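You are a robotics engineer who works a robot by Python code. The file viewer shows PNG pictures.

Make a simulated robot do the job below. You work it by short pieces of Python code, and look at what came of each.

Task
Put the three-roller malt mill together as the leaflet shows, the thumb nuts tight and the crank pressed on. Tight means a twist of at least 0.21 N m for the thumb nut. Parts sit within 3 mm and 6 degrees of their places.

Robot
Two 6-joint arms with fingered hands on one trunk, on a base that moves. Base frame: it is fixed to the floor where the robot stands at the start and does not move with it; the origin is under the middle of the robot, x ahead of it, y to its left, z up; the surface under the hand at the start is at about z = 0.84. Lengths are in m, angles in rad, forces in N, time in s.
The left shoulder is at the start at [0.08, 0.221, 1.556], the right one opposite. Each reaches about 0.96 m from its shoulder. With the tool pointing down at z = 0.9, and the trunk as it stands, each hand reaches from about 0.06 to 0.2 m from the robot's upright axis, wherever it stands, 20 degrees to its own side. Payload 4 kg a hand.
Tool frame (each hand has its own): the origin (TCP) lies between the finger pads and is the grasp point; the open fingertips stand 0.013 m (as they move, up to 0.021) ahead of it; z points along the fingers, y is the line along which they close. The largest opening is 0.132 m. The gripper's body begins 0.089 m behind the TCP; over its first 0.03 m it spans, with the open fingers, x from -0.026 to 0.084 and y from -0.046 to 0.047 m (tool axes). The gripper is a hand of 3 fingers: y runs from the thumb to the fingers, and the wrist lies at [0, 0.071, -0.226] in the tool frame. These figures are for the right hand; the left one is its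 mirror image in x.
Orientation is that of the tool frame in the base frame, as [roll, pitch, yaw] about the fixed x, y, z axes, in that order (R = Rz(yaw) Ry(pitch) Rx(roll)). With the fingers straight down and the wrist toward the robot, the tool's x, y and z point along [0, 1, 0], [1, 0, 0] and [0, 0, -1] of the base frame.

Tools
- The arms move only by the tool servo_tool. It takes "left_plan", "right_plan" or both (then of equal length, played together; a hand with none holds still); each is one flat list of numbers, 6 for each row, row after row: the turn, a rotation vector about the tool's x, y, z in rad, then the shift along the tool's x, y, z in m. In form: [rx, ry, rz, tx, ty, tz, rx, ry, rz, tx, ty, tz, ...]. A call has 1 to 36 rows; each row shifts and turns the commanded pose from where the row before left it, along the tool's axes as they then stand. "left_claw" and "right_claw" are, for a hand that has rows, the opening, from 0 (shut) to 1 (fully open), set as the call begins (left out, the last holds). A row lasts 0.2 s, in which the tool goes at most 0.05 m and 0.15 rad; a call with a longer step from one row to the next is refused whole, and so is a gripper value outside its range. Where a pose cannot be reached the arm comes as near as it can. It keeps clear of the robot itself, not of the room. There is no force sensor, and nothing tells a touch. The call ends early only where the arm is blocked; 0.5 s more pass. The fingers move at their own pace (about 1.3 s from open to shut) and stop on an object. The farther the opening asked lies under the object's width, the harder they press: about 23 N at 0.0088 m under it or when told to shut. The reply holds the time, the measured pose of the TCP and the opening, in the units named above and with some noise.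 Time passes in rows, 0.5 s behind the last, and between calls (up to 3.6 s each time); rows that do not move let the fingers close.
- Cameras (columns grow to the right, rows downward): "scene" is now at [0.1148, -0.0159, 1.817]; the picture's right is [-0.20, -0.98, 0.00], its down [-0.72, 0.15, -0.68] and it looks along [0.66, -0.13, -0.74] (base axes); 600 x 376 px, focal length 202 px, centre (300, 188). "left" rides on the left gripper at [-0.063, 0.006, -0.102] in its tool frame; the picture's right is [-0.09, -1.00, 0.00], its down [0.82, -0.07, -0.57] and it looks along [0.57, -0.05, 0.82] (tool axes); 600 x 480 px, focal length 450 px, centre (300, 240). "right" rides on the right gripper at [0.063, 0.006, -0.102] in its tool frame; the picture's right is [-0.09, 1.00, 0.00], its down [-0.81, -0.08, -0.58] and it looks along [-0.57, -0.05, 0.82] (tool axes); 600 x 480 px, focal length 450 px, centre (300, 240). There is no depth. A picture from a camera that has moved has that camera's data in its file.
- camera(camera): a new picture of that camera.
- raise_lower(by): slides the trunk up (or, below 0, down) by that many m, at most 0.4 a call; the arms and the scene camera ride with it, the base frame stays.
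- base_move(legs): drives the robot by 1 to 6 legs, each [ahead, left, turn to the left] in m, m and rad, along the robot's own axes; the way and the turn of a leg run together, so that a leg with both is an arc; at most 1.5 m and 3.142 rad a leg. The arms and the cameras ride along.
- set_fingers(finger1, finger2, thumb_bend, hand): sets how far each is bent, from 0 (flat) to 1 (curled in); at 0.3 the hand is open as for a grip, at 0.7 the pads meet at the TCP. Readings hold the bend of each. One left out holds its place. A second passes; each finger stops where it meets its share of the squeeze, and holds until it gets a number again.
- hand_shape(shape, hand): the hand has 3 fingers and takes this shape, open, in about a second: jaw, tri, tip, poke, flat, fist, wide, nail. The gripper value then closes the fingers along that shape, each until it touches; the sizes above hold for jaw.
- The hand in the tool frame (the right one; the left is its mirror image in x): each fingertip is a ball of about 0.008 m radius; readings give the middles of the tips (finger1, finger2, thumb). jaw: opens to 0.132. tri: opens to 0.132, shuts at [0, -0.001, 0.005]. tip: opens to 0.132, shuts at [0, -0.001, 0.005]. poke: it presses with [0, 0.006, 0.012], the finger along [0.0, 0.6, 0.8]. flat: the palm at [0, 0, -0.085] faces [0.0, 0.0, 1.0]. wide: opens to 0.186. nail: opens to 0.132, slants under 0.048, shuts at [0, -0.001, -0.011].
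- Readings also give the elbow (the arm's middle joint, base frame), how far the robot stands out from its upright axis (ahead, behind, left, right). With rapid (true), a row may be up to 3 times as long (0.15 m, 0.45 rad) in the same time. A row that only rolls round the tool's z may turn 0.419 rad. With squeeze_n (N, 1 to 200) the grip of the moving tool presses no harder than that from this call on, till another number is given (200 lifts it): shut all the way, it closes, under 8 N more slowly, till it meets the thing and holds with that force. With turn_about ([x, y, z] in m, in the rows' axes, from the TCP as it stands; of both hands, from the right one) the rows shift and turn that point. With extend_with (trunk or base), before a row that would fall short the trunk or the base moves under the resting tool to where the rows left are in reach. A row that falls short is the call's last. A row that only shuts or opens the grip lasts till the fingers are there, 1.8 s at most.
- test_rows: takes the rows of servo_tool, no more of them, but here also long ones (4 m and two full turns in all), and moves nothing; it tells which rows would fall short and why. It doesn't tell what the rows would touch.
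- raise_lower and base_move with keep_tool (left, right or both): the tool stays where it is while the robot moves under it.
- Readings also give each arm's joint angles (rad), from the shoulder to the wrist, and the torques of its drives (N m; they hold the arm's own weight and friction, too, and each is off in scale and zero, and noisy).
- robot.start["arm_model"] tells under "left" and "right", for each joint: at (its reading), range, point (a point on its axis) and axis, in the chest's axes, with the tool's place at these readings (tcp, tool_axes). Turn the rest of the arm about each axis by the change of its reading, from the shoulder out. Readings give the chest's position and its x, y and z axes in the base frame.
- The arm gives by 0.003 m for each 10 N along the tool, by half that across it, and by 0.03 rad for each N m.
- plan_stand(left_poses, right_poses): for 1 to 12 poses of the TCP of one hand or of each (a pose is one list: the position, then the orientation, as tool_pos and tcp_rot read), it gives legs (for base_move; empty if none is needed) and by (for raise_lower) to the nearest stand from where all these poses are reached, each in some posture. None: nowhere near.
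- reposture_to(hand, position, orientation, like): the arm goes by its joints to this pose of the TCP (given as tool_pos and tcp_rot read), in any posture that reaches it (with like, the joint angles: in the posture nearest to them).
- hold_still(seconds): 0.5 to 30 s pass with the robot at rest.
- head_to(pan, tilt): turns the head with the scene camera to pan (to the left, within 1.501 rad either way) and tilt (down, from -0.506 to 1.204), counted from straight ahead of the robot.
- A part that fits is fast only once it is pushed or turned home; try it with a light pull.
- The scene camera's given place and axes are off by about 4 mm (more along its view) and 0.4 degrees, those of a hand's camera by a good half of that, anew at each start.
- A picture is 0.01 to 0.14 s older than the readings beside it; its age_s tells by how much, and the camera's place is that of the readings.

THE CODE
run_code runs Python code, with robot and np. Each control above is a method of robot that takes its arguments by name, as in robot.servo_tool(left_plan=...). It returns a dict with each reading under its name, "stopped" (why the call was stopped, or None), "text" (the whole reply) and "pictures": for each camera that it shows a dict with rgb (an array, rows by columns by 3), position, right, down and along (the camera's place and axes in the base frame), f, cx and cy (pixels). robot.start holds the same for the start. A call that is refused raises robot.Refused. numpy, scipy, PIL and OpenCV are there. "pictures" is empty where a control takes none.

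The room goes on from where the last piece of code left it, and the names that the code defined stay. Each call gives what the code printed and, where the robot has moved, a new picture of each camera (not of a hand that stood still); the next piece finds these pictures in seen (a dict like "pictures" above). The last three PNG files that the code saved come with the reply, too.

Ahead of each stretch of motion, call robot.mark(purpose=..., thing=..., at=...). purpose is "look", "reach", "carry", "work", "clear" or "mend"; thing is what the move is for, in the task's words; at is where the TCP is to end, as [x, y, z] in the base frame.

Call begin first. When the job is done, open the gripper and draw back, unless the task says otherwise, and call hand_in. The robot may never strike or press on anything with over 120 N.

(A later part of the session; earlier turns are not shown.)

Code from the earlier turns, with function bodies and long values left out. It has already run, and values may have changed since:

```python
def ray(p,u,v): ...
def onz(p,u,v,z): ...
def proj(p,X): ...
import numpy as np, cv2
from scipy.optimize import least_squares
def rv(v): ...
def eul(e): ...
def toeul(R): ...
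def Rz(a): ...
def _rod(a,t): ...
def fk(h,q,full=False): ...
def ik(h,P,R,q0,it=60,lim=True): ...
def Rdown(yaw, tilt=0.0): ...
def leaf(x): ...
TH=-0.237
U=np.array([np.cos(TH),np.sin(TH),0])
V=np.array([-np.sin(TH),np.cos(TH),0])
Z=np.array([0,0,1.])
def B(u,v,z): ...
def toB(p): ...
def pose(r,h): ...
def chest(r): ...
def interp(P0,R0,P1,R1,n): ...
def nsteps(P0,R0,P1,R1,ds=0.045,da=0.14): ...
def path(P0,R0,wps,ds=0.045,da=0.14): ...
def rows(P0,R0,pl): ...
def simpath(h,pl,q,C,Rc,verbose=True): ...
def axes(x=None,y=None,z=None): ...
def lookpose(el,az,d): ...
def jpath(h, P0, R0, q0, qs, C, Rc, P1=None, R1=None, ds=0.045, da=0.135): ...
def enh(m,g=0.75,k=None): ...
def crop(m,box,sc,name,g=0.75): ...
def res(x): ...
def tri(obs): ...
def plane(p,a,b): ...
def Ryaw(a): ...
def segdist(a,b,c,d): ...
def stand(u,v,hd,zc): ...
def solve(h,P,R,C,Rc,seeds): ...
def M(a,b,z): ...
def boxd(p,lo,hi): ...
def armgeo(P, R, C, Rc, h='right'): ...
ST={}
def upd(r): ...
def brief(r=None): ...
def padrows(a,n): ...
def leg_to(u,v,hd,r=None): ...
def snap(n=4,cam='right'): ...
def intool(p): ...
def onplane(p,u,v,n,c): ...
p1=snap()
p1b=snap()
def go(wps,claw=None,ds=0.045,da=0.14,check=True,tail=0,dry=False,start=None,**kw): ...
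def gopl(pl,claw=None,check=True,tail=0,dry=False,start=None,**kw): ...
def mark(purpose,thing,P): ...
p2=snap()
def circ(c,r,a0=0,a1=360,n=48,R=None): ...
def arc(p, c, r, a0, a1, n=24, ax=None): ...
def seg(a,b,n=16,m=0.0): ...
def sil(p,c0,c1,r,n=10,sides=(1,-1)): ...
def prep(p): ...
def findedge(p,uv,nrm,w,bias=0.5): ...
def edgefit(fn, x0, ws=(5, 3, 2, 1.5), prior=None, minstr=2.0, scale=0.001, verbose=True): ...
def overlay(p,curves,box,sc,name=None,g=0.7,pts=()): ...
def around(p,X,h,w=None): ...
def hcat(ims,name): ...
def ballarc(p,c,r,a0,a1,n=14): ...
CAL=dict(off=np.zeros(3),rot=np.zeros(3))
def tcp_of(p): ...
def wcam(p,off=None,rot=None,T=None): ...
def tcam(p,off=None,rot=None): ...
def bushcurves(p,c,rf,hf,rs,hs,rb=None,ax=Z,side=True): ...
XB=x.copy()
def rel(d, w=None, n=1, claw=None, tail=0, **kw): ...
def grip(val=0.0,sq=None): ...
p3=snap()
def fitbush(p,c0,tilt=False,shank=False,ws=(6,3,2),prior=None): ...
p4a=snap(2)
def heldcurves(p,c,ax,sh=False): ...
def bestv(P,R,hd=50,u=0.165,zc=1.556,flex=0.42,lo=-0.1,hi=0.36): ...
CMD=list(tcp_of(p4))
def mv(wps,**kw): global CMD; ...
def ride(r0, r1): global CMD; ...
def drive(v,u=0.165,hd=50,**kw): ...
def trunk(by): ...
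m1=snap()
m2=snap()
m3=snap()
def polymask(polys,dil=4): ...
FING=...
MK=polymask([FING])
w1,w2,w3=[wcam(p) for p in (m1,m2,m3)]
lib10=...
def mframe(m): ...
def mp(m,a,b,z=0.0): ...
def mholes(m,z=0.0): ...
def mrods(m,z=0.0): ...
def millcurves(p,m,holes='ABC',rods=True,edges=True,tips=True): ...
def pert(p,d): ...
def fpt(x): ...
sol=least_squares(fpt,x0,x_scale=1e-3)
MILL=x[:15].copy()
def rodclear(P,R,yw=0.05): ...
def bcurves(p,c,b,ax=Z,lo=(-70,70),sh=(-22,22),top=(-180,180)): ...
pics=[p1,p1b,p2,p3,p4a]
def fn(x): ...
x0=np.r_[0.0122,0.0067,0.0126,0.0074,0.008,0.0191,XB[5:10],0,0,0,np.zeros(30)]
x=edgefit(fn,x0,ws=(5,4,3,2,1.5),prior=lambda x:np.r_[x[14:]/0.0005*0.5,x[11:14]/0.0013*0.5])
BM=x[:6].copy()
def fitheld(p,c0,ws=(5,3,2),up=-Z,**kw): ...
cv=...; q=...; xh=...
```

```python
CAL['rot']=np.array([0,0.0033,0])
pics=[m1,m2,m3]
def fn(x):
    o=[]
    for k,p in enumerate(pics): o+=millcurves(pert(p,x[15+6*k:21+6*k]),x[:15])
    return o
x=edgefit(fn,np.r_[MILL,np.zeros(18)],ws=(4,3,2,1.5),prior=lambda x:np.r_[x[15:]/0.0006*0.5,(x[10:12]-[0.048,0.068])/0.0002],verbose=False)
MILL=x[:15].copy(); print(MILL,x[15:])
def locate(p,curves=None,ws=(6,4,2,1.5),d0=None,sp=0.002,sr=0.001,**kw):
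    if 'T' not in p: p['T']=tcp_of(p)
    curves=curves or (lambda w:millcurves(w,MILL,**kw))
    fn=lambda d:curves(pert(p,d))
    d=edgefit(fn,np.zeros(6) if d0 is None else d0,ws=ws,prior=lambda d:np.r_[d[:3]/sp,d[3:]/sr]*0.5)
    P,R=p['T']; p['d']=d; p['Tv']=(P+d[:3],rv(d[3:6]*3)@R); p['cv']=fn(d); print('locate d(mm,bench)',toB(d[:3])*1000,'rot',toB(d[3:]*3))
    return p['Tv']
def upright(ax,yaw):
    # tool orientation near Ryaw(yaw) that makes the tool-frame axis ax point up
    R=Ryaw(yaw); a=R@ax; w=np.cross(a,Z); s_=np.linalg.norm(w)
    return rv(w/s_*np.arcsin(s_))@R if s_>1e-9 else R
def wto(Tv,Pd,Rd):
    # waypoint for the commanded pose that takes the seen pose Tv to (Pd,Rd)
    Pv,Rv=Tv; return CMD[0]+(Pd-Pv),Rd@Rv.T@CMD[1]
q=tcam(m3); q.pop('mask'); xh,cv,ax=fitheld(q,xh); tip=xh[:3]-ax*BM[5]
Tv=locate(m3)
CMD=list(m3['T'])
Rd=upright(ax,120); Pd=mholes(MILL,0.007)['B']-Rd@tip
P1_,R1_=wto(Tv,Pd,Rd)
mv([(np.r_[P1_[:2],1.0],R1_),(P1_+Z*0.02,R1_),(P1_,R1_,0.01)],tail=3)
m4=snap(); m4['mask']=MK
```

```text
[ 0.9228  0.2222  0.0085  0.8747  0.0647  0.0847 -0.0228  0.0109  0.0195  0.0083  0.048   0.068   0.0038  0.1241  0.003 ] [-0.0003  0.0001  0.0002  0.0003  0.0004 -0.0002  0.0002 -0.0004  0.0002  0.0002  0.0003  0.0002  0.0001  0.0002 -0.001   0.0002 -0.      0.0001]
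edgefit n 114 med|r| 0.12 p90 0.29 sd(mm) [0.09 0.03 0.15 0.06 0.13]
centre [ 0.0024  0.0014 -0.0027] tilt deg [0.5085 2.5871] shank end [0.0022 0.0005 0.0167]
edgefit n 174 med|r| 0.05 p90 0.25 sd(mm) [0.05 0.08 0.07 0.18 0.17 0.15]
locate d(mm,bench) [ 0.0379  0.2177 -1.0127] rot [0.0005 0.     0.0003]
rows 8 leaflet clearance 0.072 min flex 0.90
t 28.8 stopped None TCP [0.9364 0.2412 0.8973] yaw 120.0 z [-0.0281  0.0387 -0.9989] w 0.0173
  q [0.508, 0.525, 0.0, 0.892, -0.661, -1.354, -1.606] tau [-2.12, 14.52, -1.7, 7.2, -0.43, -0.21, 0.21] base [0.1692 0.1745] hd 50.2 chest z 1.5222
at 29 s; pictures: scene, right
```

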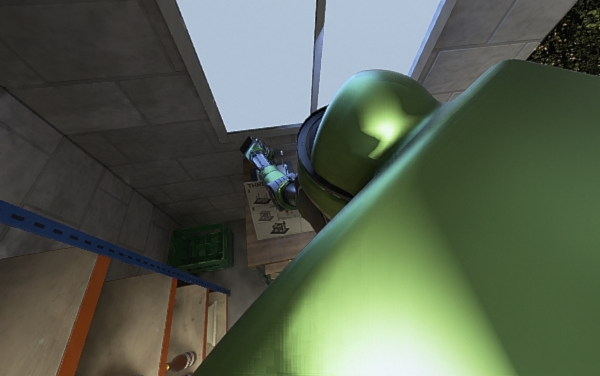

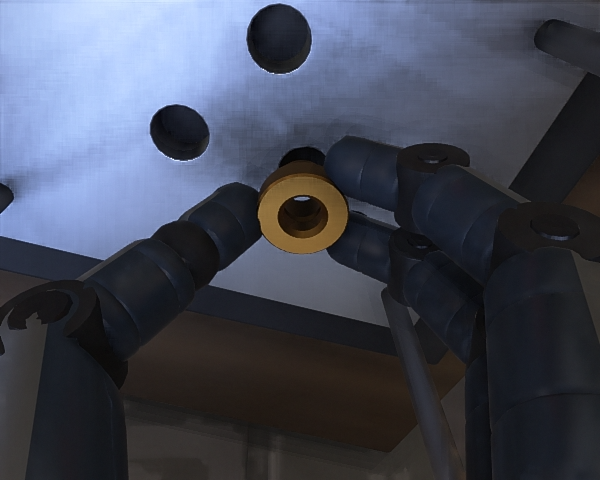

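```python
def bushstate(p,hole,xh0,show=True,holes=None,z0=0.0,**kw):
    q=tcam(p); q.pop('mask',None); xh,cv,ax=fitheld(q,xh0); tip=xh[:3]-ax*BM[5]
    Tv=locate(p,holes=holes if holes is not None else ''.join(k for k in 'ABC' if k!=hole),**kw)
    H=mholes(MILL,z0)[hole]; e=Tv[1].T@(H-(Tv[0]+Tv[1]@tip))
    print('hole - shank end, tool axes mm',e*1000,'world',toB(Tv[1]@e)*1000,'axis',toB(Tv[1]@ax))
    if show:
        w=pert(p,p['d']); overlay(w,p['cv'],(0,0,600,400),2,'a.png')
        overlay(q,cv+[circ(Tv[1].T@(H-Tv[0]),MILL[9],n=60,R=Tv[1].T)],(250,130,360,260),7,'b.png',g=0.5)
    return xh,ax,tip,Tv,e
xh,ax,tip,Tv,e=bushstate(m4,'B',xh,ws=(10,6,3,2,1.5))
print(toB(CMD[0]),toB(m4['T'][0]),toB(Tv[0]))
```

```text
edgefit n 114 med|r| 0.18 p90 0.76 sd(mm) [0.1  0.03 0.17 0.06 0.13]
centre [ 0.0026  0.0008 -0.0029] tilt deg [0.9215 1.3052] shank end [0.0022 0.0003 0.0166]
edgefit n 114 med|r| 0.37 p90 0.78 sd(mm) [0.06 0.05 0.07 0.39 0.43 0.27]
locate d(mm,bench) [-0.397   0.6518  0.056 ] rot [ 0.0008  0.0006 -0.0003]
hole - shank end, tool axes mm [0.5648 1.1744 6.6937] world [-1.2613  0.9835 -6.6292] axis [ 0.0024 -0.0257  0.9997]
[0.9346 0.2423 0.8994] [0.9362 0.2411 0.8978] [0.9358 0.2417 0.8979]
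at 29 s; pictures: a.png, b.png
```

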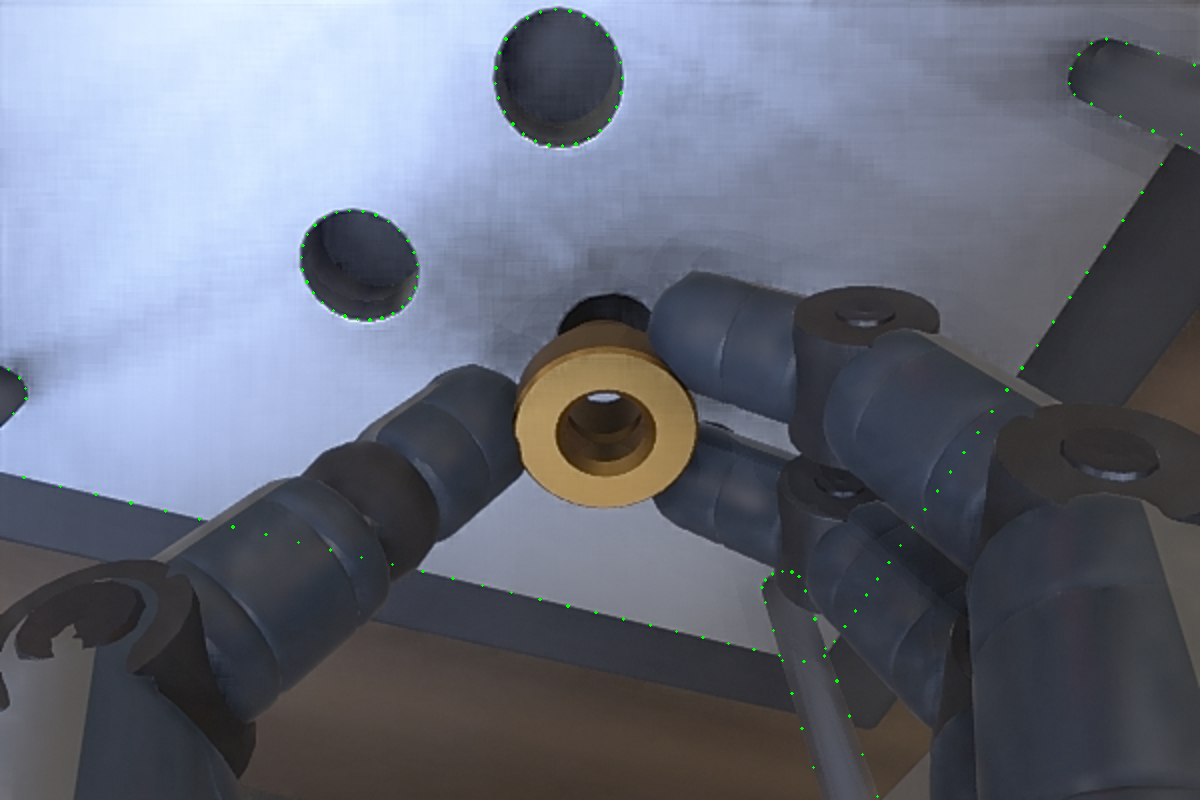

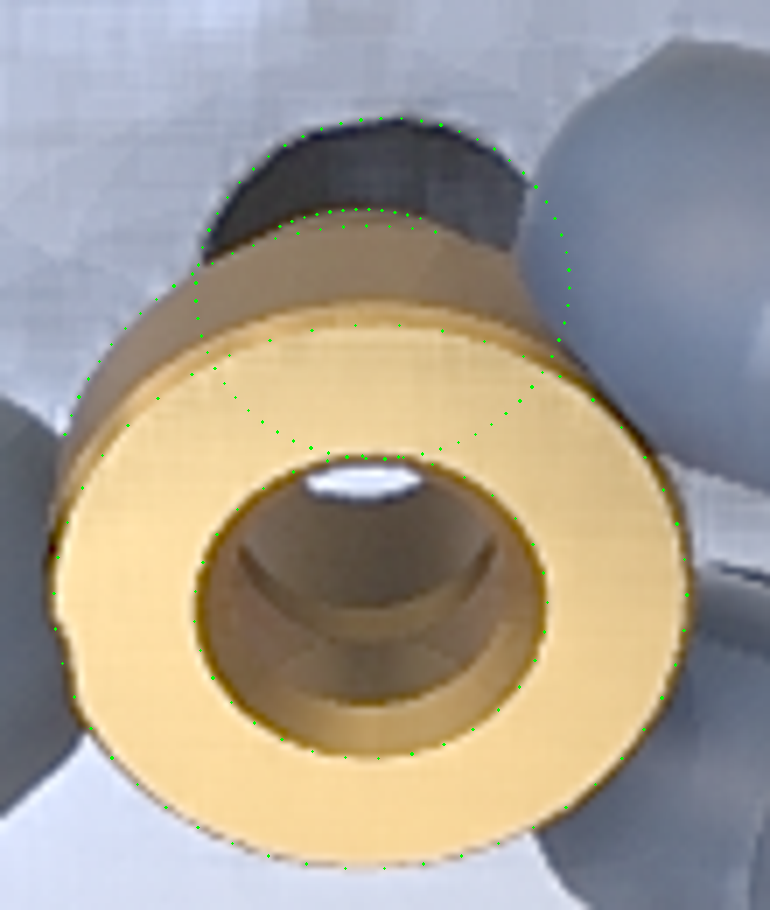

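```python
def nudge(dw,n=1,tail=5,R=None,**kw):
    # world shift (bench axes, m) of the commanded pose
    return mv([(CMD[0]+B(*dw),CMD[1] if R is None else R,max(1e-4,np.linalg.norm(dw)/n*1.001))],tail=tail,check=False,**kw)
def show(p): print('cmd',toB(CMD[0]),'read',toB(p['T'][0]),'seen',toB(p['Tv'][0]),'cmd-seen mm',toB(CMD[0]-p['Tv'][0])*1000)
nudge([-0.0007,0.0007,-0.0048])
m5=snap(); m5['mask']=MK
xh,ax,tip,Tv,e=bushstate(m5,'B',xh); show(m5)
```

```text
t 30.1 stopped None TCP [0.9347 0.2422 0.8933] yaw 120.0 z [-0.0281  0.0387 -0.9989] w 0.0173
  q [0.506, 0.529, 0.0, 0.873, -0.665, -1.342, -1.593] tau [-1.79, 14.5, -1.48, 6.95, -0.44, -0.25, 0.2] base [0.1692 0.1745] hd 50.2 chest z 1.5222
edgefit n 114 med|r| 0.59 p90 1.15 sd(mm) [0.16 0.04 0.28 0.13 0.19]
centre [ 0.0034  0.0009 -0.0043] tilt deg [-2.3468  0.2549] shank end [0.0042 0.0008 0.0151]
edgefit n 109 med|r| 0.35 p90 0.83 sd(mm) [0.05 0.05 0.08 0.5  0.42 0.27]
locate d(mm,bench) [ 0.0959  0.0006 -0.4338] rot [ 0.0023 -0.0003  0.0011]
hole - shank end, tool axes mm [-1.7257 -0.1348  3.0347] world [ 1.4762  0.8686 -3.045 ] axis [ 0.0609 -0.015   0.998 ]
cmd [0.9339 0.243  0.8946] read [0.9349 0.2425 0.8933] seen [0.935  0.2425 0.8928] cmd-seen mm [-1.0663  0.5816  1.7495]
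at 30 s; pictures: scene, right, a.png, b.png
```

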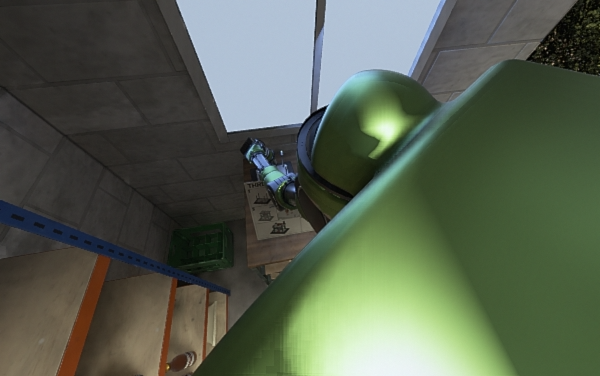

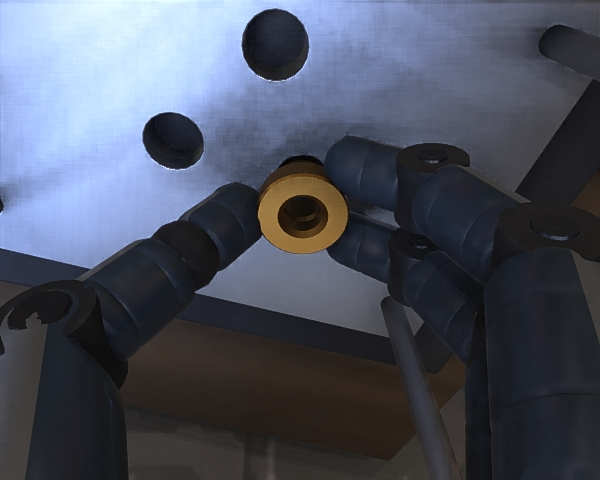

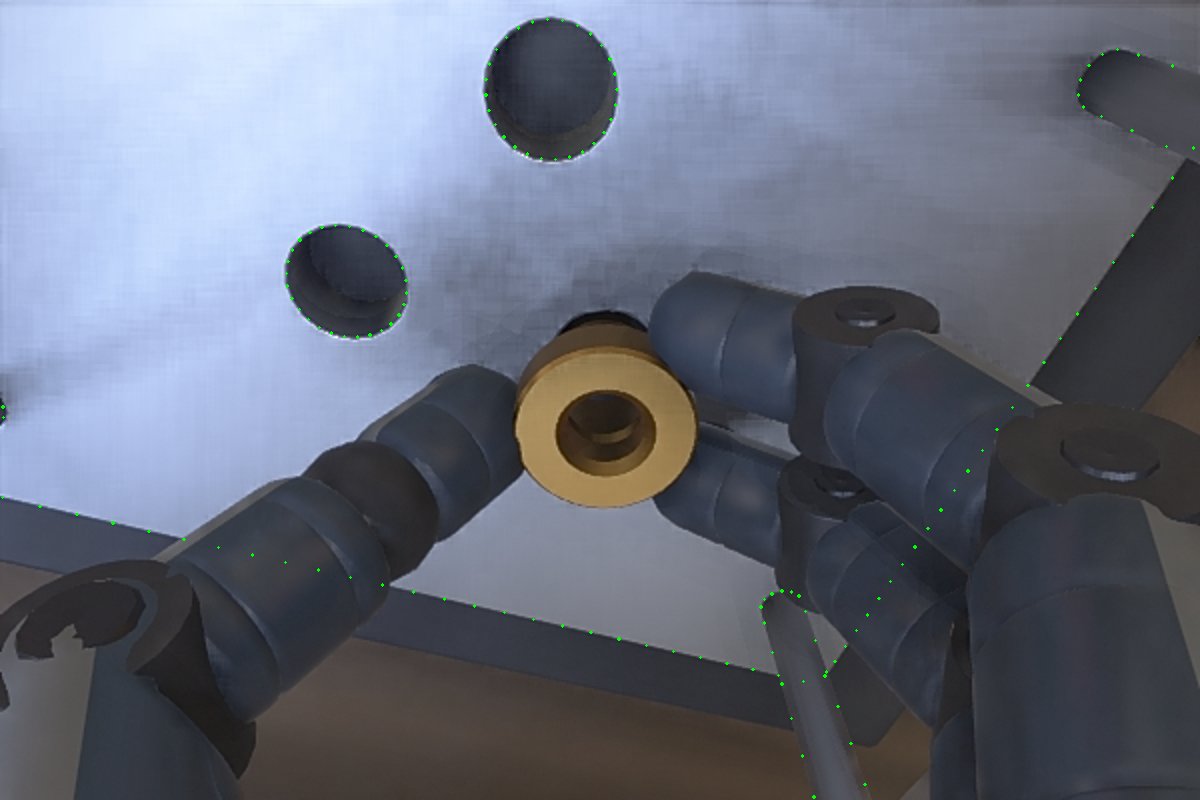

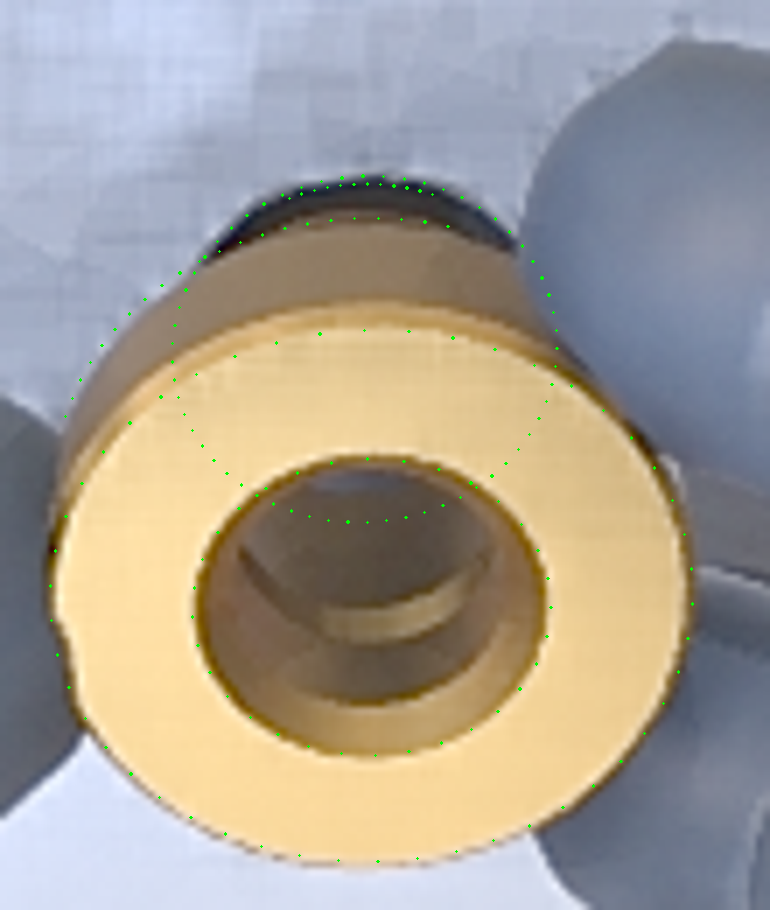

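```python
q=tcam(m4); q.pop('mask'); xh,cv,ax=fitheld(q,[0.0026,0.0008,-0.0029,0.0003,0.00045],ws=(2,1.5)); tip=xh[:3]-ax*BM[5]
q=tcam(m5); q.pop('mask'); fitheld(q,xh,ws=(1.5,1.5),sh=None)
Tv=m5['Tv']; e=toB(mholes(MILL)['B']-(Tv[0]+Tv[1]@tip)); print(e*1000)
a=CMD[0]+B(e[0],e[1],0)
mv([(a,CMD[1]),(a+Z*(e[2]-0.0035),CMD[1],0.002)],tail=3,check=False)
m6=snap(); m6['mask']=MK
q=tcam(m6); q.pop('mask'); x6,cv,ax6=fitheld(q,xh,ws=(4,2,1.5),sh=None)
Tv=locate(m6,holes='AC'); show(m6); print(toB(mholes(MILL)['B']-(Tv[0]+Tv[1]@(x6[:3]-ax6*BM[5])))*1000)
overlay(q,cv,(250,130,360,260),7,'b.png',g=0.5)
```

```text
edgefit n 114 med|r| 0.19 p90 0.58 sd(mm) [0.1  0.03 0.17 0.06 0.13]
centre [ 0.0025  0.0008 -0.0029] tilt deg [0.9639 1.2912] shank end [0.0022 0.0003 0.0166]
edgefit n 102 med|r| 0.19 p90 0.47 sd(mm) [0.11 0.03 0.2  0.13 0.16]
centre [ 0.0025  0.0008 -0.0028] tilt deg [1.1228 1.6218] shank end [0.0021 0.0002 0.0166]
[-0.4351  0.2015 -1.5756]
t 31.6 stopped None TCP [0.9341 0.2427 0.8885] yaw 120.0 z [-0.0261  0.0352 -0.999 ] w 0.0177
  q [0.503, 0.532, 0.0, 0.852, -0.667, -1.332, -1.581] tau [-2.04, 14.71, -1.3, 6.81, -0.18, -0.16, 0.29] base [0.1692 0.1745] hd 50.2 chest z 1.5222
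edgefit n 102 med|r| 0.19 p90 0.57 sd(mm) [0.11 0.03 0.2  0.13 0.16]
centre [ 0.0025  0.0008 -0.0029] tilt deg [0.7405 1.8973] shank end [0.0022 0.0002 0.0166]
edgefit n 109 med|r| 0.44 p90 0.85 sd(mm) [0.05 0.05 0.08 0.48 0.39 0.26]
locate d(mm,bench) [-0.2184 -0.1861  0.0334] rot [0.0045 0.0006 0.0004]
cmd [0.9335 0.2433 0.8895] read [0.9344 0.2436 0.8887] seen [0.9342 0.2434 0.8887] cmd-seen mm [-0.7289 -0.1158  0.7731]
[ 0.2588 -0.5113  2.5124]
at 32 s; pictures: scene, right, b.png
```

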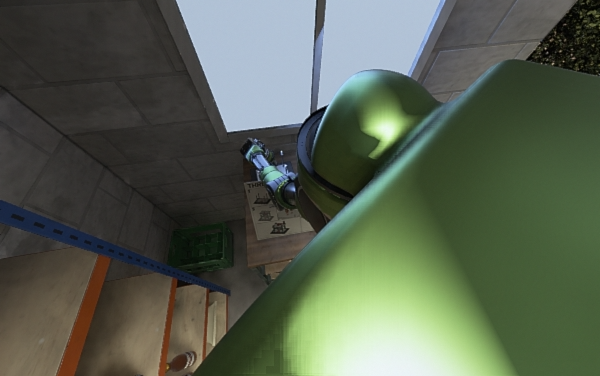

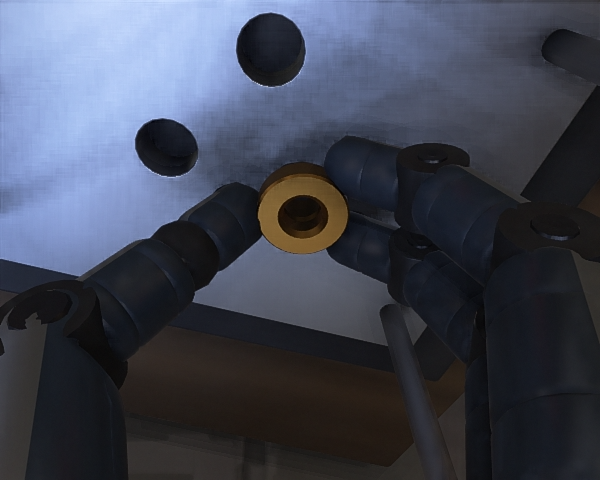

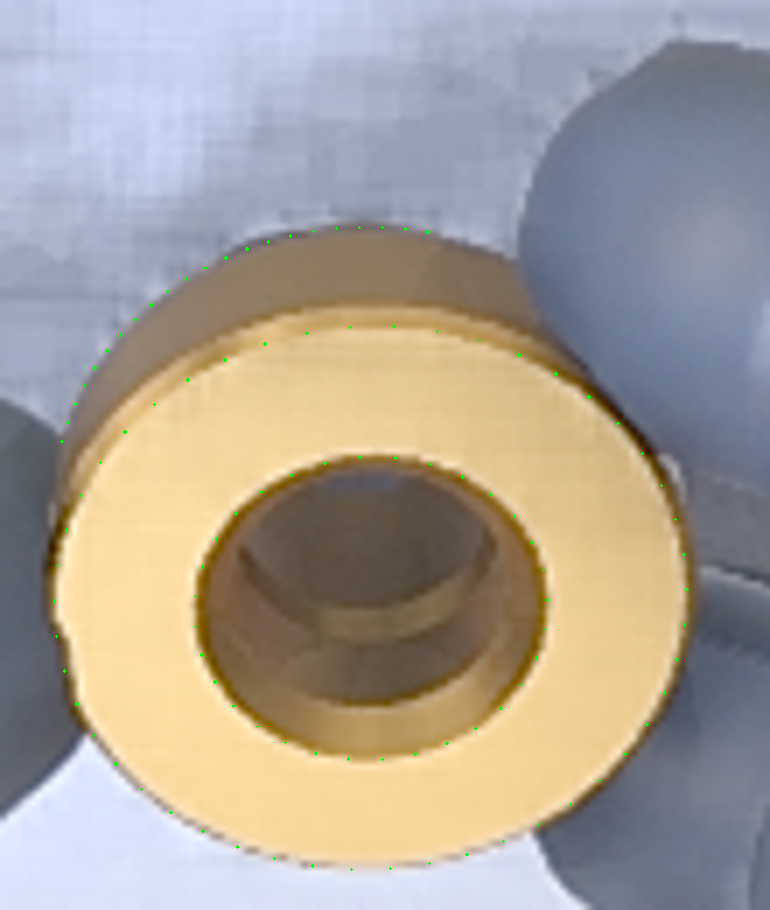

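```python
mark('clear','first bush',CMD[0]+Z*0.15)
r=upd(robot.servo_tool(right_plan=[0.0]*6,right_claw=0.25)); brief()
m7=snap(); m7['mask']=polymask([[(0,275),(85,275),(150,235),(170,205),(210,178),(245,182),(245,250),(135,365),(130,480),(0,480)],[(350,150),(375,130),(490,135),(600,200),(600,480),(470,480),(470,365),(350,255)]])
Tv=locate(m7,holes='AC'); w=pert(m7,m7['d'])
x7,cv,ax7=fitheld(w,mholes(MILL,0.008)['B'],ws=(8,4,2),up=Z,sh=None,lo=(-60,60)); print((x7[:3]-mholes(MILL)['B'])*1000)
overlay(w,cv,(220,100,390,270),5,'b.png',g=0.6)
```

```text
t 32.9 stopped None TCP [0.934  0.2429 0.8899] yaw 120.1 z [-0.0262  0.0352 -0.999 ] w 0.0352
  q [0.503, 0.532, 0.0, 0.853, -0.668, -1.333, -1.581] tau [-1.44, 13.54, -1.56, 5.83, -0.45, -0.18, 0.25] base [0.1692 0.1745] hd 50.2 chest z 1.5223
edgefit n 111 med|r| 0.35 p90 0.84 sd(mm) [0.05 0.04 0.08 0.46 0.4  0.25]
locate d(mm,bench) [ 0.221   0.6251 -0.7174] rot [ 0.003  0.    -0.   ]
edgefit n 102 med|r| 0.34 p90 1.16 sd(mm) [0.12 0.06 0.24 0.19 0.27]
centre [0.9622 0.0174 0.8832] tilt deg [-1.3758 -2.641 ] shank end [0.9627 0.0183 0.8638]
[-0.62    0.4823  8.4788]
at 33 s; pictures: scene, right, b.png
```

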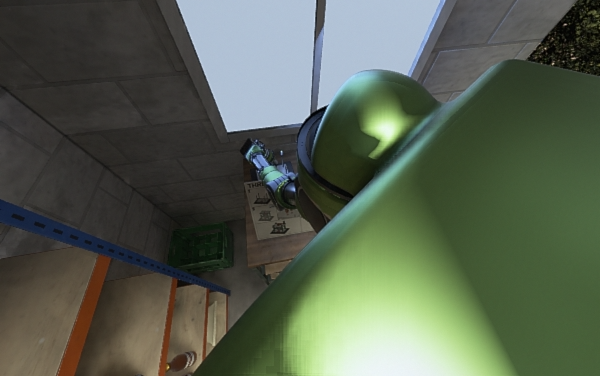

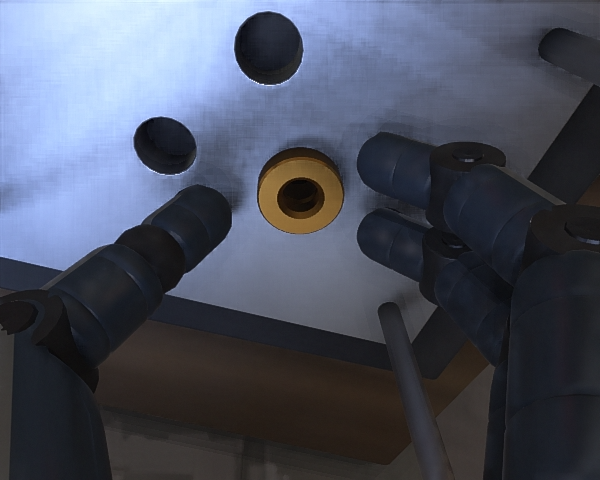

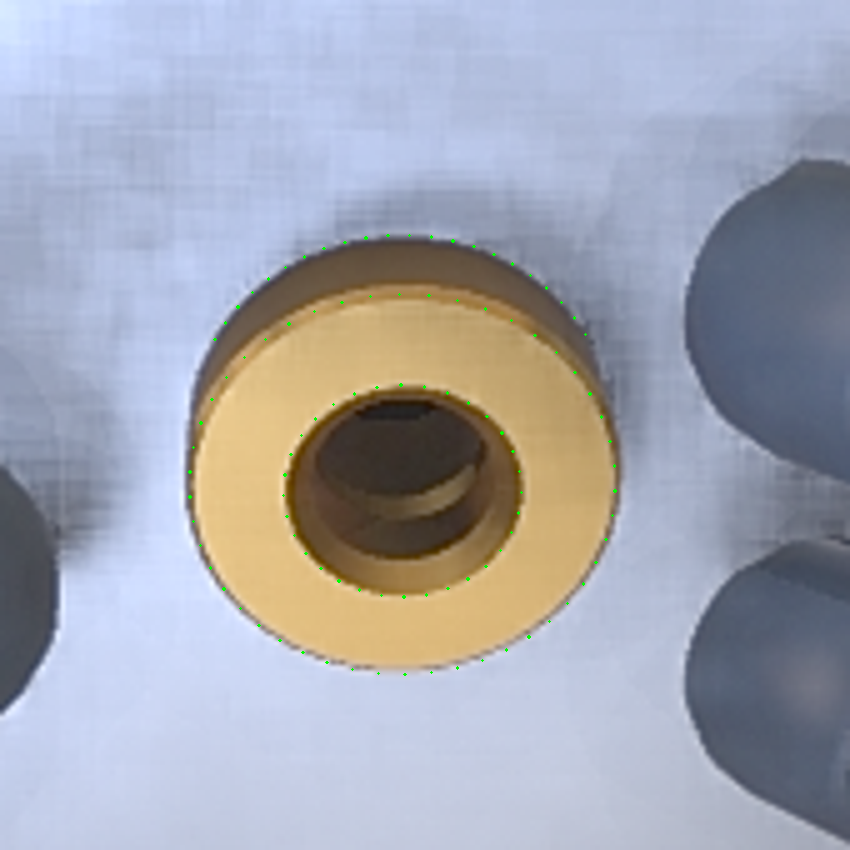

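```python
def sync(p): 
    global CMD
    CMD=[p['T'][0].copy(),p['T'][1].copy()]
sync(m7)
mv([(CMD[0]+Z*0.02,CMD[1],0.02),(np.r_[CMD[0][:2],1.035],Ryaw(118))])
b5=B(0.942,-0.317,0.8766)
mark('reach','second bush',b5)
drive(-0.01)
mv([(B(0.935,-0.12,1.03),Ryaw(117)),(B(0.94,-0.29,0.97),Ryaw(115)),(b5+Z*0.035,Ryaw(115))],claw=0.31,tail=2)
def seebush(p,c0,show=True):
    w=wcam(p)
    fn=lambda x:bcurves(w,x,BM,Z,sh=None)
    x=edgefit(fn,c0,ws=(12,8,4,2,1.5)); P,R=p['T']; t=R.T@(x-P)
    print('bush',toB(x),'in tool mm',t*1000)
    if show: overlay(w,fn(x),around(w,x,70),6,'a.png')
    return x,t
p5=snap(); c,t=seebush(p5,b5); print(toB(CMD[0]-p5['T'][0])*1000)
```

```text
rows 4 leaflet clearance 0.076 min flex 0.95
t 34.3 stopped None TCP [0.9344 0.2427 1.0343] yaw 117.9 z [-0.006  -0.0014 -1.    ] w 0.033
  q [0.485, 0.496, 0.0, 1.333, -0.7, -1.709, -1.817] tau [-1.94, 14.66, -1.52, 7.43, -0.51, -0.2, 0.18] base [0.1692 0.1745] hd 50.2 chest z 1.5228
t 36.4 stopped None TCP [0.9273 0.0552 1.036 ] yaw 117.8 z [-0.0065 -0.0005 -1.    ] w 0.033
  q [0.487, 0.496, 0.0, 1.333, -0.7, -1.709, -1.819] tau [-2.7, 14.86, -1.4, 6.97, -0.41, 0.0, 0.22] base [ 0.1618 -0.0041] hd 50.4 chest z 1.5236
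  meas-cmd [ 0.0009 -0.0111  0.001 ]
rows 14 leaflet clearance 0.117 min flex 0.95
t 39.4 stopped None TCP [ 0.9412 -0.3269  0.9111] yaw 114.8 z [-0.0119 -0.0004 -0.9999] w 0.0405
  q [1.189, 0.531, 0.0, 0.915, -0.59, -1.018, -2.117] tau [-2.18, 14.71, -1.56, 7.06, -0.4, 0.14, 0.24] base [ 0.1619 -0.004 ] hd 50.4 chest z 1.523
edgefit n 102 med|r| 0.17 p90 0.32 sd(mm) [0.13 0.04 0.29]
bush [ 0.9417 -0.317   0.8755] in tool mm [-5.4001  7.6631 35.0407]
[1.5859 9.1408 1.0419]
at 39 s; pictures: scene, right, left, a.png
```

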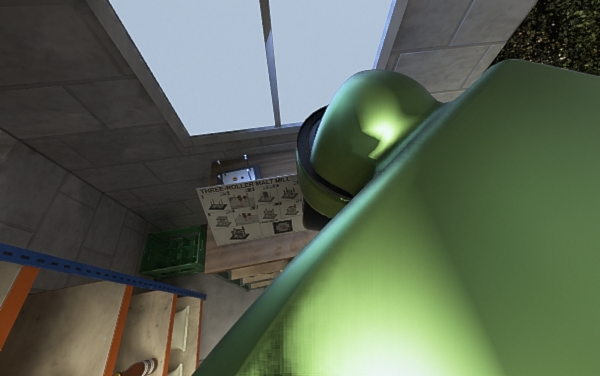

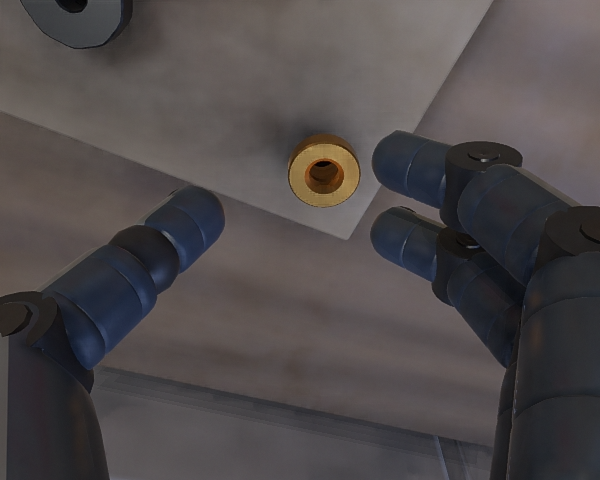

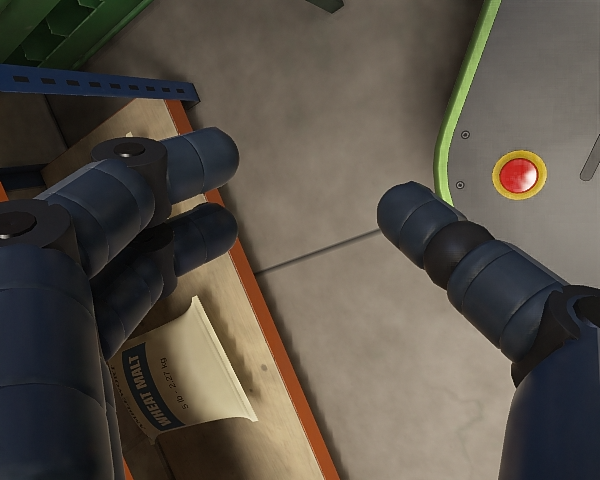

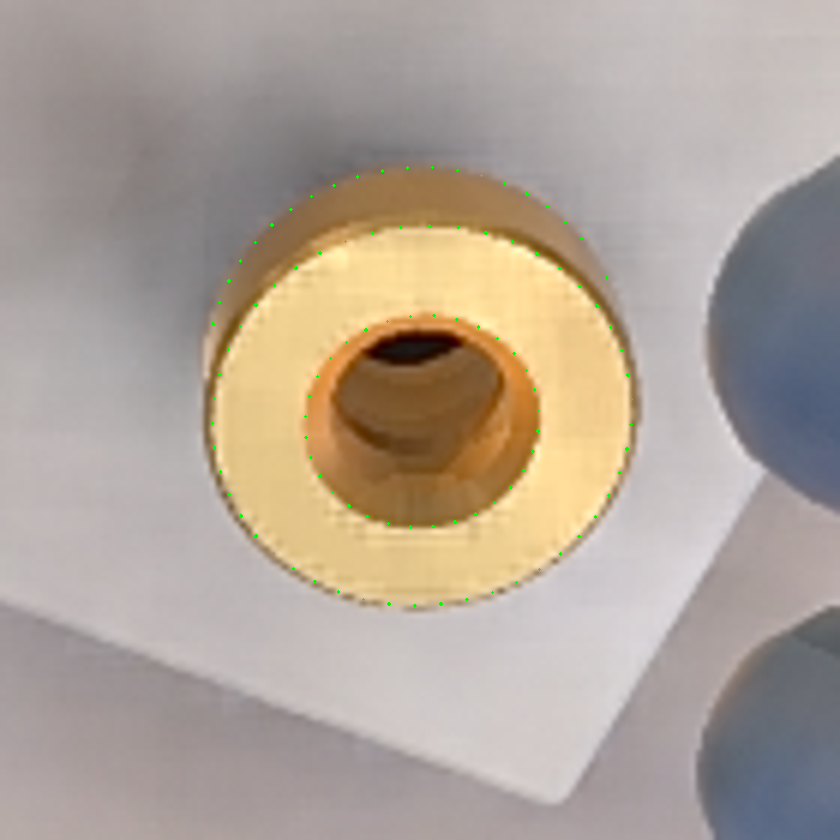

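```python
def truebase(r=None):
    r=r or ST['r']; C,Rc=chest(r); h=np.arctan2(Rc[1,0]-Rc[0,1],Rc[0,0]+Rc[1,1]); return C[0]-0.002*np.cos(h),C[1]-0.002*np.sin(h),h
def leg_to(u,v,hd,r=None):
    x,y,h=truebase(r)
    d=(Rz(-h)@(B(u,v,0)-np.array([x,y,0])))[:2]; t=TH+np.radians(hd)-h
    if abs(t)<0.012: t=0.0
    if abs(t)>1e-3:
        A=np.array([[np.sin(t),-(1-np.cos(t))],[1-np.cos(t),np.sin(t)]])/t; d=np.linalg.solve(A,d)
    return [float(d[0]),float(d[1]),float(t)]
def brief(r=None):
    r=r or ST['r']; P,R=pose(r,'right'); x,y,h=truebase(r)
    yaw=np.degrees(np.arctan2(R[:,1]@V,R[:,1]@U))
    print('t',r['time_s'],'stopped',r['stopped'],'TCP',toB(P),'yaw %.1f'%yaw,'z',toB(R[:,2])[:2],'w',r['right_grip_width'],'| base',toB([x,y,0])[:2],'hd %.1f'%np.degrees(h-TH),'zc',r['chest position'][2])
    print('  q',r['right_joint angles'],'tau',r['right_joint torques'])
def look(n=4,mask=None):
    p=snap(n); p['T']=tcp_of(p)
    if mask is not None: p['mask']=mask
    return p
def drive(v,u=0.165,hd=50,**kw):
    r=upd(robot.base_move(legs=[leg_to(u,v,hd)],**kw)); brief()
    p=look(); sync(p); return p
def approach(p,X,off,yaw,n=2,tail=3,claw=None):
    # move so that the world point X (as seen in p) comes to the tool point off, tool upright
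    P,R=p['T']; Rd=Ryaw(yaw); Pd=X-Rd@np.array(off)
    P1,R1=wto(p['T'],Pd,Rd); d=np.linalg.norm(P1-CMD[0])
    mid=np.r_[P1[:2],P1[2]+0.45*(CMD[0][2]-P1[2])]
    return mv([(mid,R1),(P1,R1)],tail=tail,claw=claw)
brief(); sync(p5)
approach(p5,c,[0,0.001,0.0012],115)
p=look(); c,t=seebush(p,c,False)
if abs(t[0])<0.002 and abs(t[1]-0.001)<0.0025 and abs(t[2]-0.0012)<0.0016:
    grip(0.0,12)
    p=look(); q=tcam(p); xh,cv,ax=fitheld(q,t,ws=(8,4,2)); overlay(q,cv,(245,145,365,265),6,'a.png')
```

```text
t 39.4 stopped None TCP [ 0.9412 -0.3269  0.9111] yaw 114.8 z [-0.0119 -0.0004] w 0.0405 | base [ 0.1632 -0.0083] hd 49.9 zc 1.523
  q [1.189, 0.531, 0.0, 0.915, -0.59, -1.018, -2.117] tau [-2.18, 14.71, -1.56, 7.06, -0.4, 0.14, 0.24]
rows 5 leaflet clearance 0.132 min flex 0.77
t 40.4 stopped None TCP [ 0.9425 -0.3192  0.8789] yaw 114.7 z [-0.0016 -0.0036] w 0.0405 | base [ 0.1632 -0.0083] hd 49.9 zc 1.523
  q [1.175, 0.562, 0.0, 0.757, -0.648, -0.918, -2.011] tau [-1.75, 14.67, -1.23, 7.26, -0.22, 0.01, 0.2]
edgefit n 102 med|r| 0.23 p90 0.62 sd(mm) [0.11 0.03 0.19]
bush [ 0.9424 -0.3175  0.8773] in tool mm [0.0382 1.0603 0.7495]
t 42.2 stopped None TCP [ 0.9426 -0.3193  0.8787] yaw 114.7 z [-0.0016 -0.0036] w 0.0171 | base [ 0.1634 -0.0083] hd 49.9 zc 1.523
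  q [1.175, 0.562, 0.0, 0.757, -0.648, -0.918, -2.011] tau [-1.97, 15.0, -1.33, 6.89, -0.3, 0.04, 0.19]
  tips [[0.0117, 0.0137, 0.0062], [-0.0119, 0.0176, 0.0045], [-0.0004, -0.0168, 0.0026]] [0.66, 0.64, 0.64]
edgefit n 114 med|r| 0.24 p90 1.59 sd(mm) [0.11 0.03 0.19 0.07 0.16]
centre [-0.0007  0.0015  0.0007] tilt deg [-0.2727  3.0207] shank end [-0.0006  0.0004  0.0201]
at 42 s; pictures: scene, right, a.png
```

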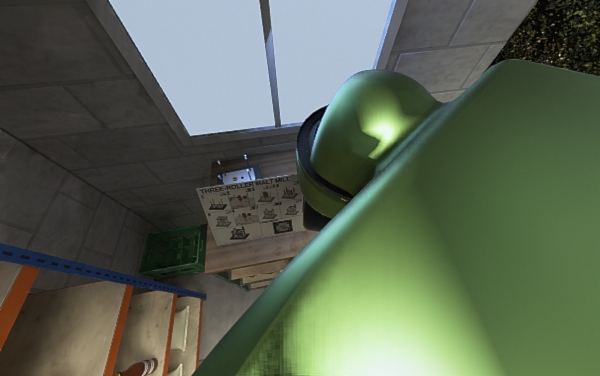

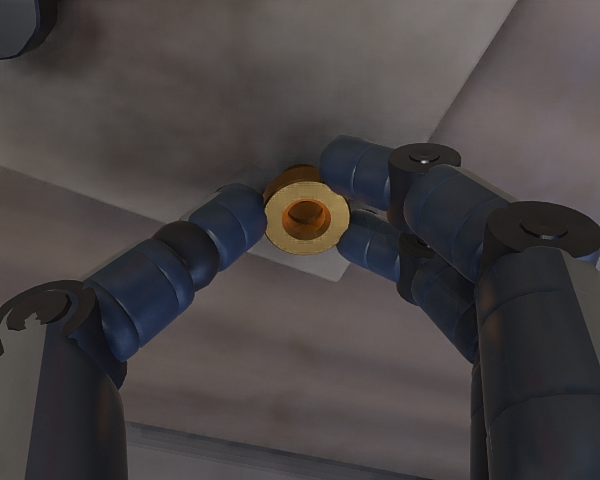

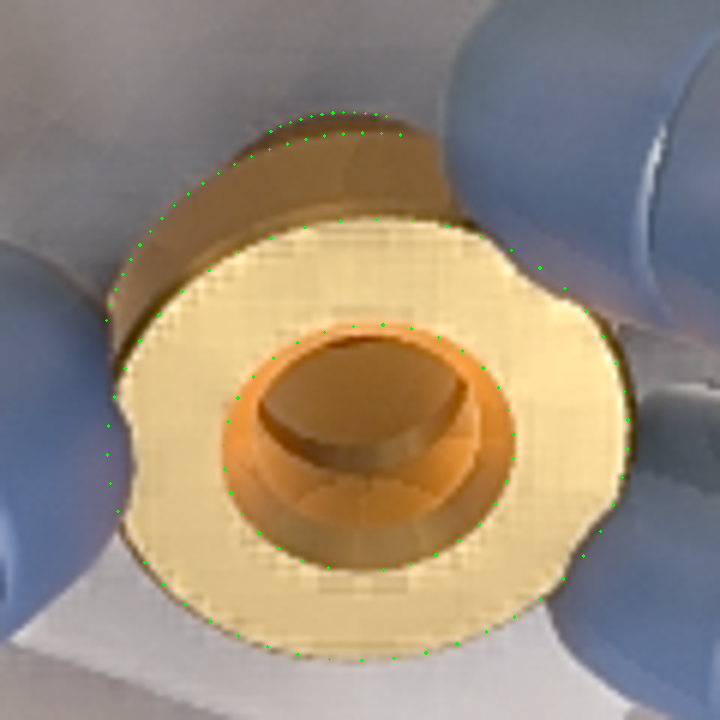

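```python
def pickstand(poses,flex=0.42,j6=1.92,lo=-0.1,hi=0.33,u=0.165,hd=50,zc=None,good=0.085):
    zc=zc or ST['r']['chest position'][2]; best=None
    for v0 in np.arange(lo,hi,0.005):
        C_,Rc_=stand(u,v0,hd,zc); g=[armgeo(P,R,C_,Rc_) for P,R in poses]
        if any(x is None for x in g): continue
        g=np.array(g)
        if g[:,0].min()<flex or g[:,2].max()>j6: continue
        c=(min(g[:,1].min(),good),-v0)
        if best is None or c>best[0]: best=(c,round(float(v0),3),g[:,0].min(),g[:,1].min(),g[:,2].max())
    print('stand',None if best is None else np.round(best[1:],3)); return None if best is None else best[1]
tip=xh[:3]-ax*BM[5]; H=mholes(MILL)['C']
for yaw in (78,82,86):
    Rd=upright(ax,yaw)
    v0=pickstand([(H-Rd@tip-Z*0.006,Rd),(H-Rd@tip+Z*0.08,Rd),(np.r_[H[:2],1.035],Ryaw(100))]); print(yaw,rodclear(H-Rd@tip,Rd))
Rd=upright(ax,82); v0=pickstand([(H-Rd@tip-Z*0.006,Rd),(H-Rd@tip+Z*0.08,Rd),(np.r_[H[:2],1.035],Ryaw(100))])
def basev(): x,y,h=truebase(); return toB([x,y,0])[1]
if v0 is not None:
    mark('carry','second bush',H+Z*0.014)
    P,R=CMD; hb=toB(H)
    mv([(P+Z*0.02,R,0.01),(B(0.94,-0.28,0.96),Ryaw(112)),(B(0.935,-0.16,1.025),Ryaw(106)),(B(hb[0],hb[1]-(v0-basev()),1.035),Ryaw(100))])
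    p=drive(v0); p['mask']=MK
    q=tcam(p); q.pop('mask'); xh,cv,ax=fitheld(q,xh); Tv=locate(p,holes='AC')
```

```text
stand [0.21  0.433 0.095 1.778]
78 0.01070722951108852
stand [0.195 0.433 0.094 1.754]
82 0.013793799030457417
stand [0.18  0.429 0.093 1.758]
86 0.013304921177368353
stand [0.195 0.433 0.094 1.754]
rows 12 leaflet clearance 0.117 min flex 0.83
t 45.3 stopped None TCP [0.9336 0.0007 1.0361] yaw 100.0 z [0.007  0.0006] w 0.0165 | base [ 0.1632 -0.0062] hd 49.9 zc 1.5237
  q [0.585, 0.511, 0.0, 1.309, -0.724, -1.826, -1.646] tau [-1.4, 15.15, -1.53, 6.74, -0.34, -0.1, 0.18]
t 47.8 stopped None TCP [0.9343 0.198  1.0368] yaw 99.7 z [0.0039 0.0011] w 0.0166 | base [0.1645 0.194 ] hd 49.7 zc 1.5227
  q [0.585, 0.513, 0.0, 1.307, -0.723, -1.827, -1.648] tau [-1.86, 15.02, -1.42, 7.15, -0.38, -0.06, 0.19]
edgefit n 112 med|r| 0.14 p90 1.66 sd(mm) [0.11 0.03 0.18 0.06 0.14]
centre [-0.0012  0.001   0.0003] tilt deg [-0.9314  1.7913] shank end [-0.0009  0.0004  0.0197]
edgefit n 122 med|r| 0.09 p90 0.23 sd(mm) [0.34 0.27 0.17 0.51 0.7  0.32]
locate d(mm,bench) [ 0.3005  0.3939 -0.3833] rot [ 0.     -0.0003  0.0008]
at 48 s; pictures: scene, right, left
```

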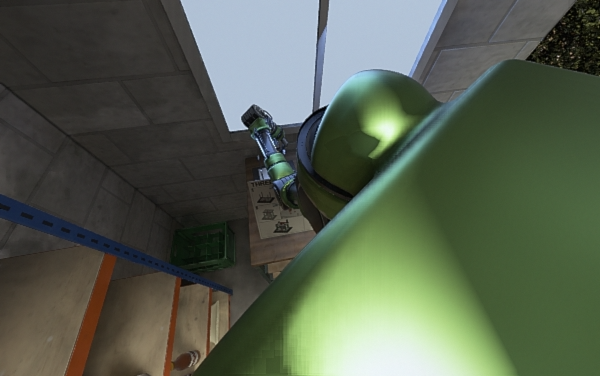

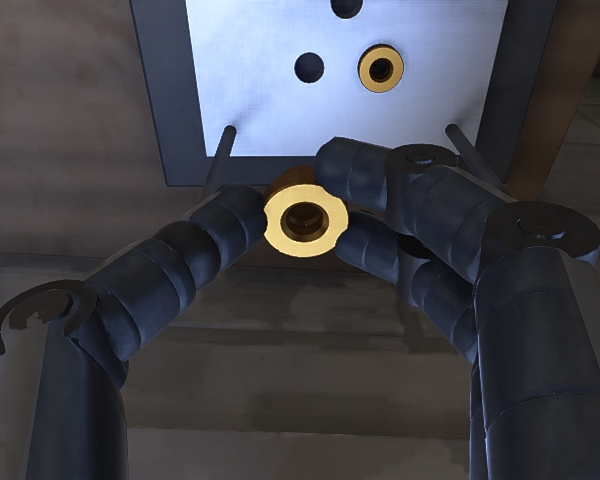

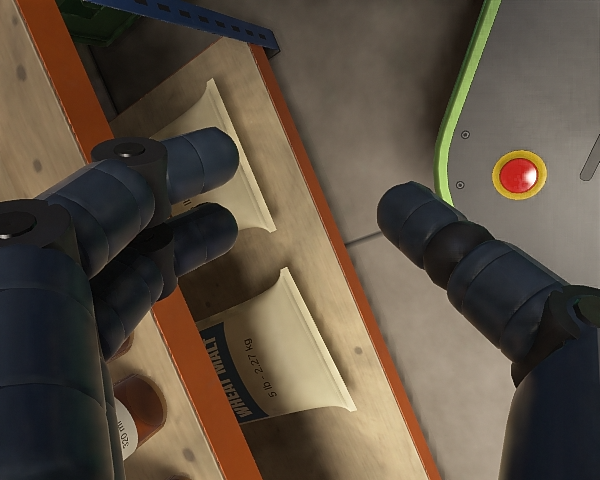

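```python
def hcurves(p,c,ax,sh=(-22,22),lo=(-15,65)):
    b=BM; o=[(p,arc(p,c,b[0],a0,a1,n,ax)) for a0,a1,n in((-25,66,16),(114,200,16),(-106,-78,6))]+[(p,arc(p,c,b[1],0,360,40,ax))]
    if lo: o.append((p,arc(p,c-ax*b[3],b[2],lo[0],lo[1],20,ax)))
    if sh: o.append((p,arc(p,c-ax*b[5],b[4],sh[0],sh[1],12,ax)))
    return o
def held(p,c0,ws=(4,3,2,1.5),**kw):
    q=tcam(p); q.pop('mask',None)
    def axf(x):
        ax=-Z+np.array([x[3],x[4],0])*50; return ax/np.linalg.norm(ax)
    fn=lambda x:hcurves(q,x[:3],axf(x),**kw)
    x=edgefit(fn,np.r_[c0,0,0][:5],ws=ws); tip=x[:3]-axf(x)*BM[5]
    print('held centre mm',x[:3]*1000,'tilt deg',np.degrees(x[3:]*50),'shank end',tip*1000); p['hcv']=fn(x); return x,axf(x),tip
def seated(w,names,z=0.0):
    o=[]
    for k in names:
        c=mholes(MILL,z+0.008)[k]; o+=[(w,arc(w,c,BM[1],0,360,24))]
    return o
def descend_to(p,Pd,Rd,ztop=1.0,slow=0.012,tail=3):
    P1,R1=wto(p['Tv'],Pd,Rd)
    return mv([(np.r_[P1[:2],min(ztop,CMD[0][2])],R1),(P1+Z*slow*2,R1),(P1,R1,slow)],tail=tail)
def gap(p,hole,tip,z=0.0):
    Pv,Rv=p['Tv']; e=toB(mholes(MILL,z)[hole]-(Pv+Rv@tip)); print('hole - end, bench mm',e*1000); return e
def holeview(p,X,r,name='b.png',box=(240,120,370,265)):
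    Pv,Rv=p['Tv']; overlay(tcam(p),p.get('hcv',[])+[circ(Rv.T@(X-Pv),r,n=60,R=Rv.T)],box,6,name,g=0.5)
xh,ax,tip=held(p,xh)
Rd=upright(ax,83)
descend_to(p,mholes(MILL,0.005)['C']-Rd@tip,Rd,ztop=0.985)
p=look(mask=MK); x2,ax2,tip2=held(p,xh,ws=(2,1.5),sh=(-15,15)); locate(p,lambda w:millcurves(w,MILL,holes='A')+[(w,arc(w,mholes(MILL)['C'],MILL[9],-40,40,12))]); show(p); e=gap(p,'C',tip2)
overlay(pert(p,p['d']),p['cv'],(0,0,600,400),2,'a.png'); holeview(p,mholes(MILL)['C'],MILL[9])
```

```text
edgefit n 108 med|r| 0.06 p90 0.23 sd(mm) [0.1  0.03 0.17 0.06 0.14]
held centre mm [-1.1062  0.9761  0.1473] tilt deg [-0.8498  1.8317] shank end [-0.8179  0.3548 19.5838]
rows 10 leaflet clearance 0.092 min flex 0.73
t 49.8 stopped None TCP [0.9343 0.2031 0.8998] yaw 83.2 z [0.0175 0.0287] w 0.017 | base [0.1646 0.1942] hd 49.7 zc 1.5229
  q [0.595, 0.618, 0.0, 0.733, -0.616, -1.62, -1.121] tau [-1.74, 15.32, -1.14, 6.72, -0.42, -0.5, 0.17]
edgefit n 110 med|r| 0.17 p90 0.34 sd(mm) [0.11 0.03 0.19 0.06 0.16]
held centre mm [-0.9994  0.9364 -0.1242] tilt deg [-0.1388  1.9453] shank end [-0.9523  0.2765 19.3131]
edgefit n 94 med|r| 0.19 p90 0.61 sd(mm) [0.04 0.05 0.08 0.43 0.38 0.24]
locate d(mm,bench) [ 0.22   -0.7401 -0.2552] rot [-0.0008  0.0003 -0.0006]
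cmd [0.9338 0.2025 0.8997] read [0.9346 0.2039 0.8995] seen [0.9349 0.2031 0.8992] cmd-seen mm [-1.097  -0.6497  0.4141]
hole - end, bench mm [-0.8795 -0.1208 -5.2355]
at 50 s; pictures: scene, right, a.png, b.png
```

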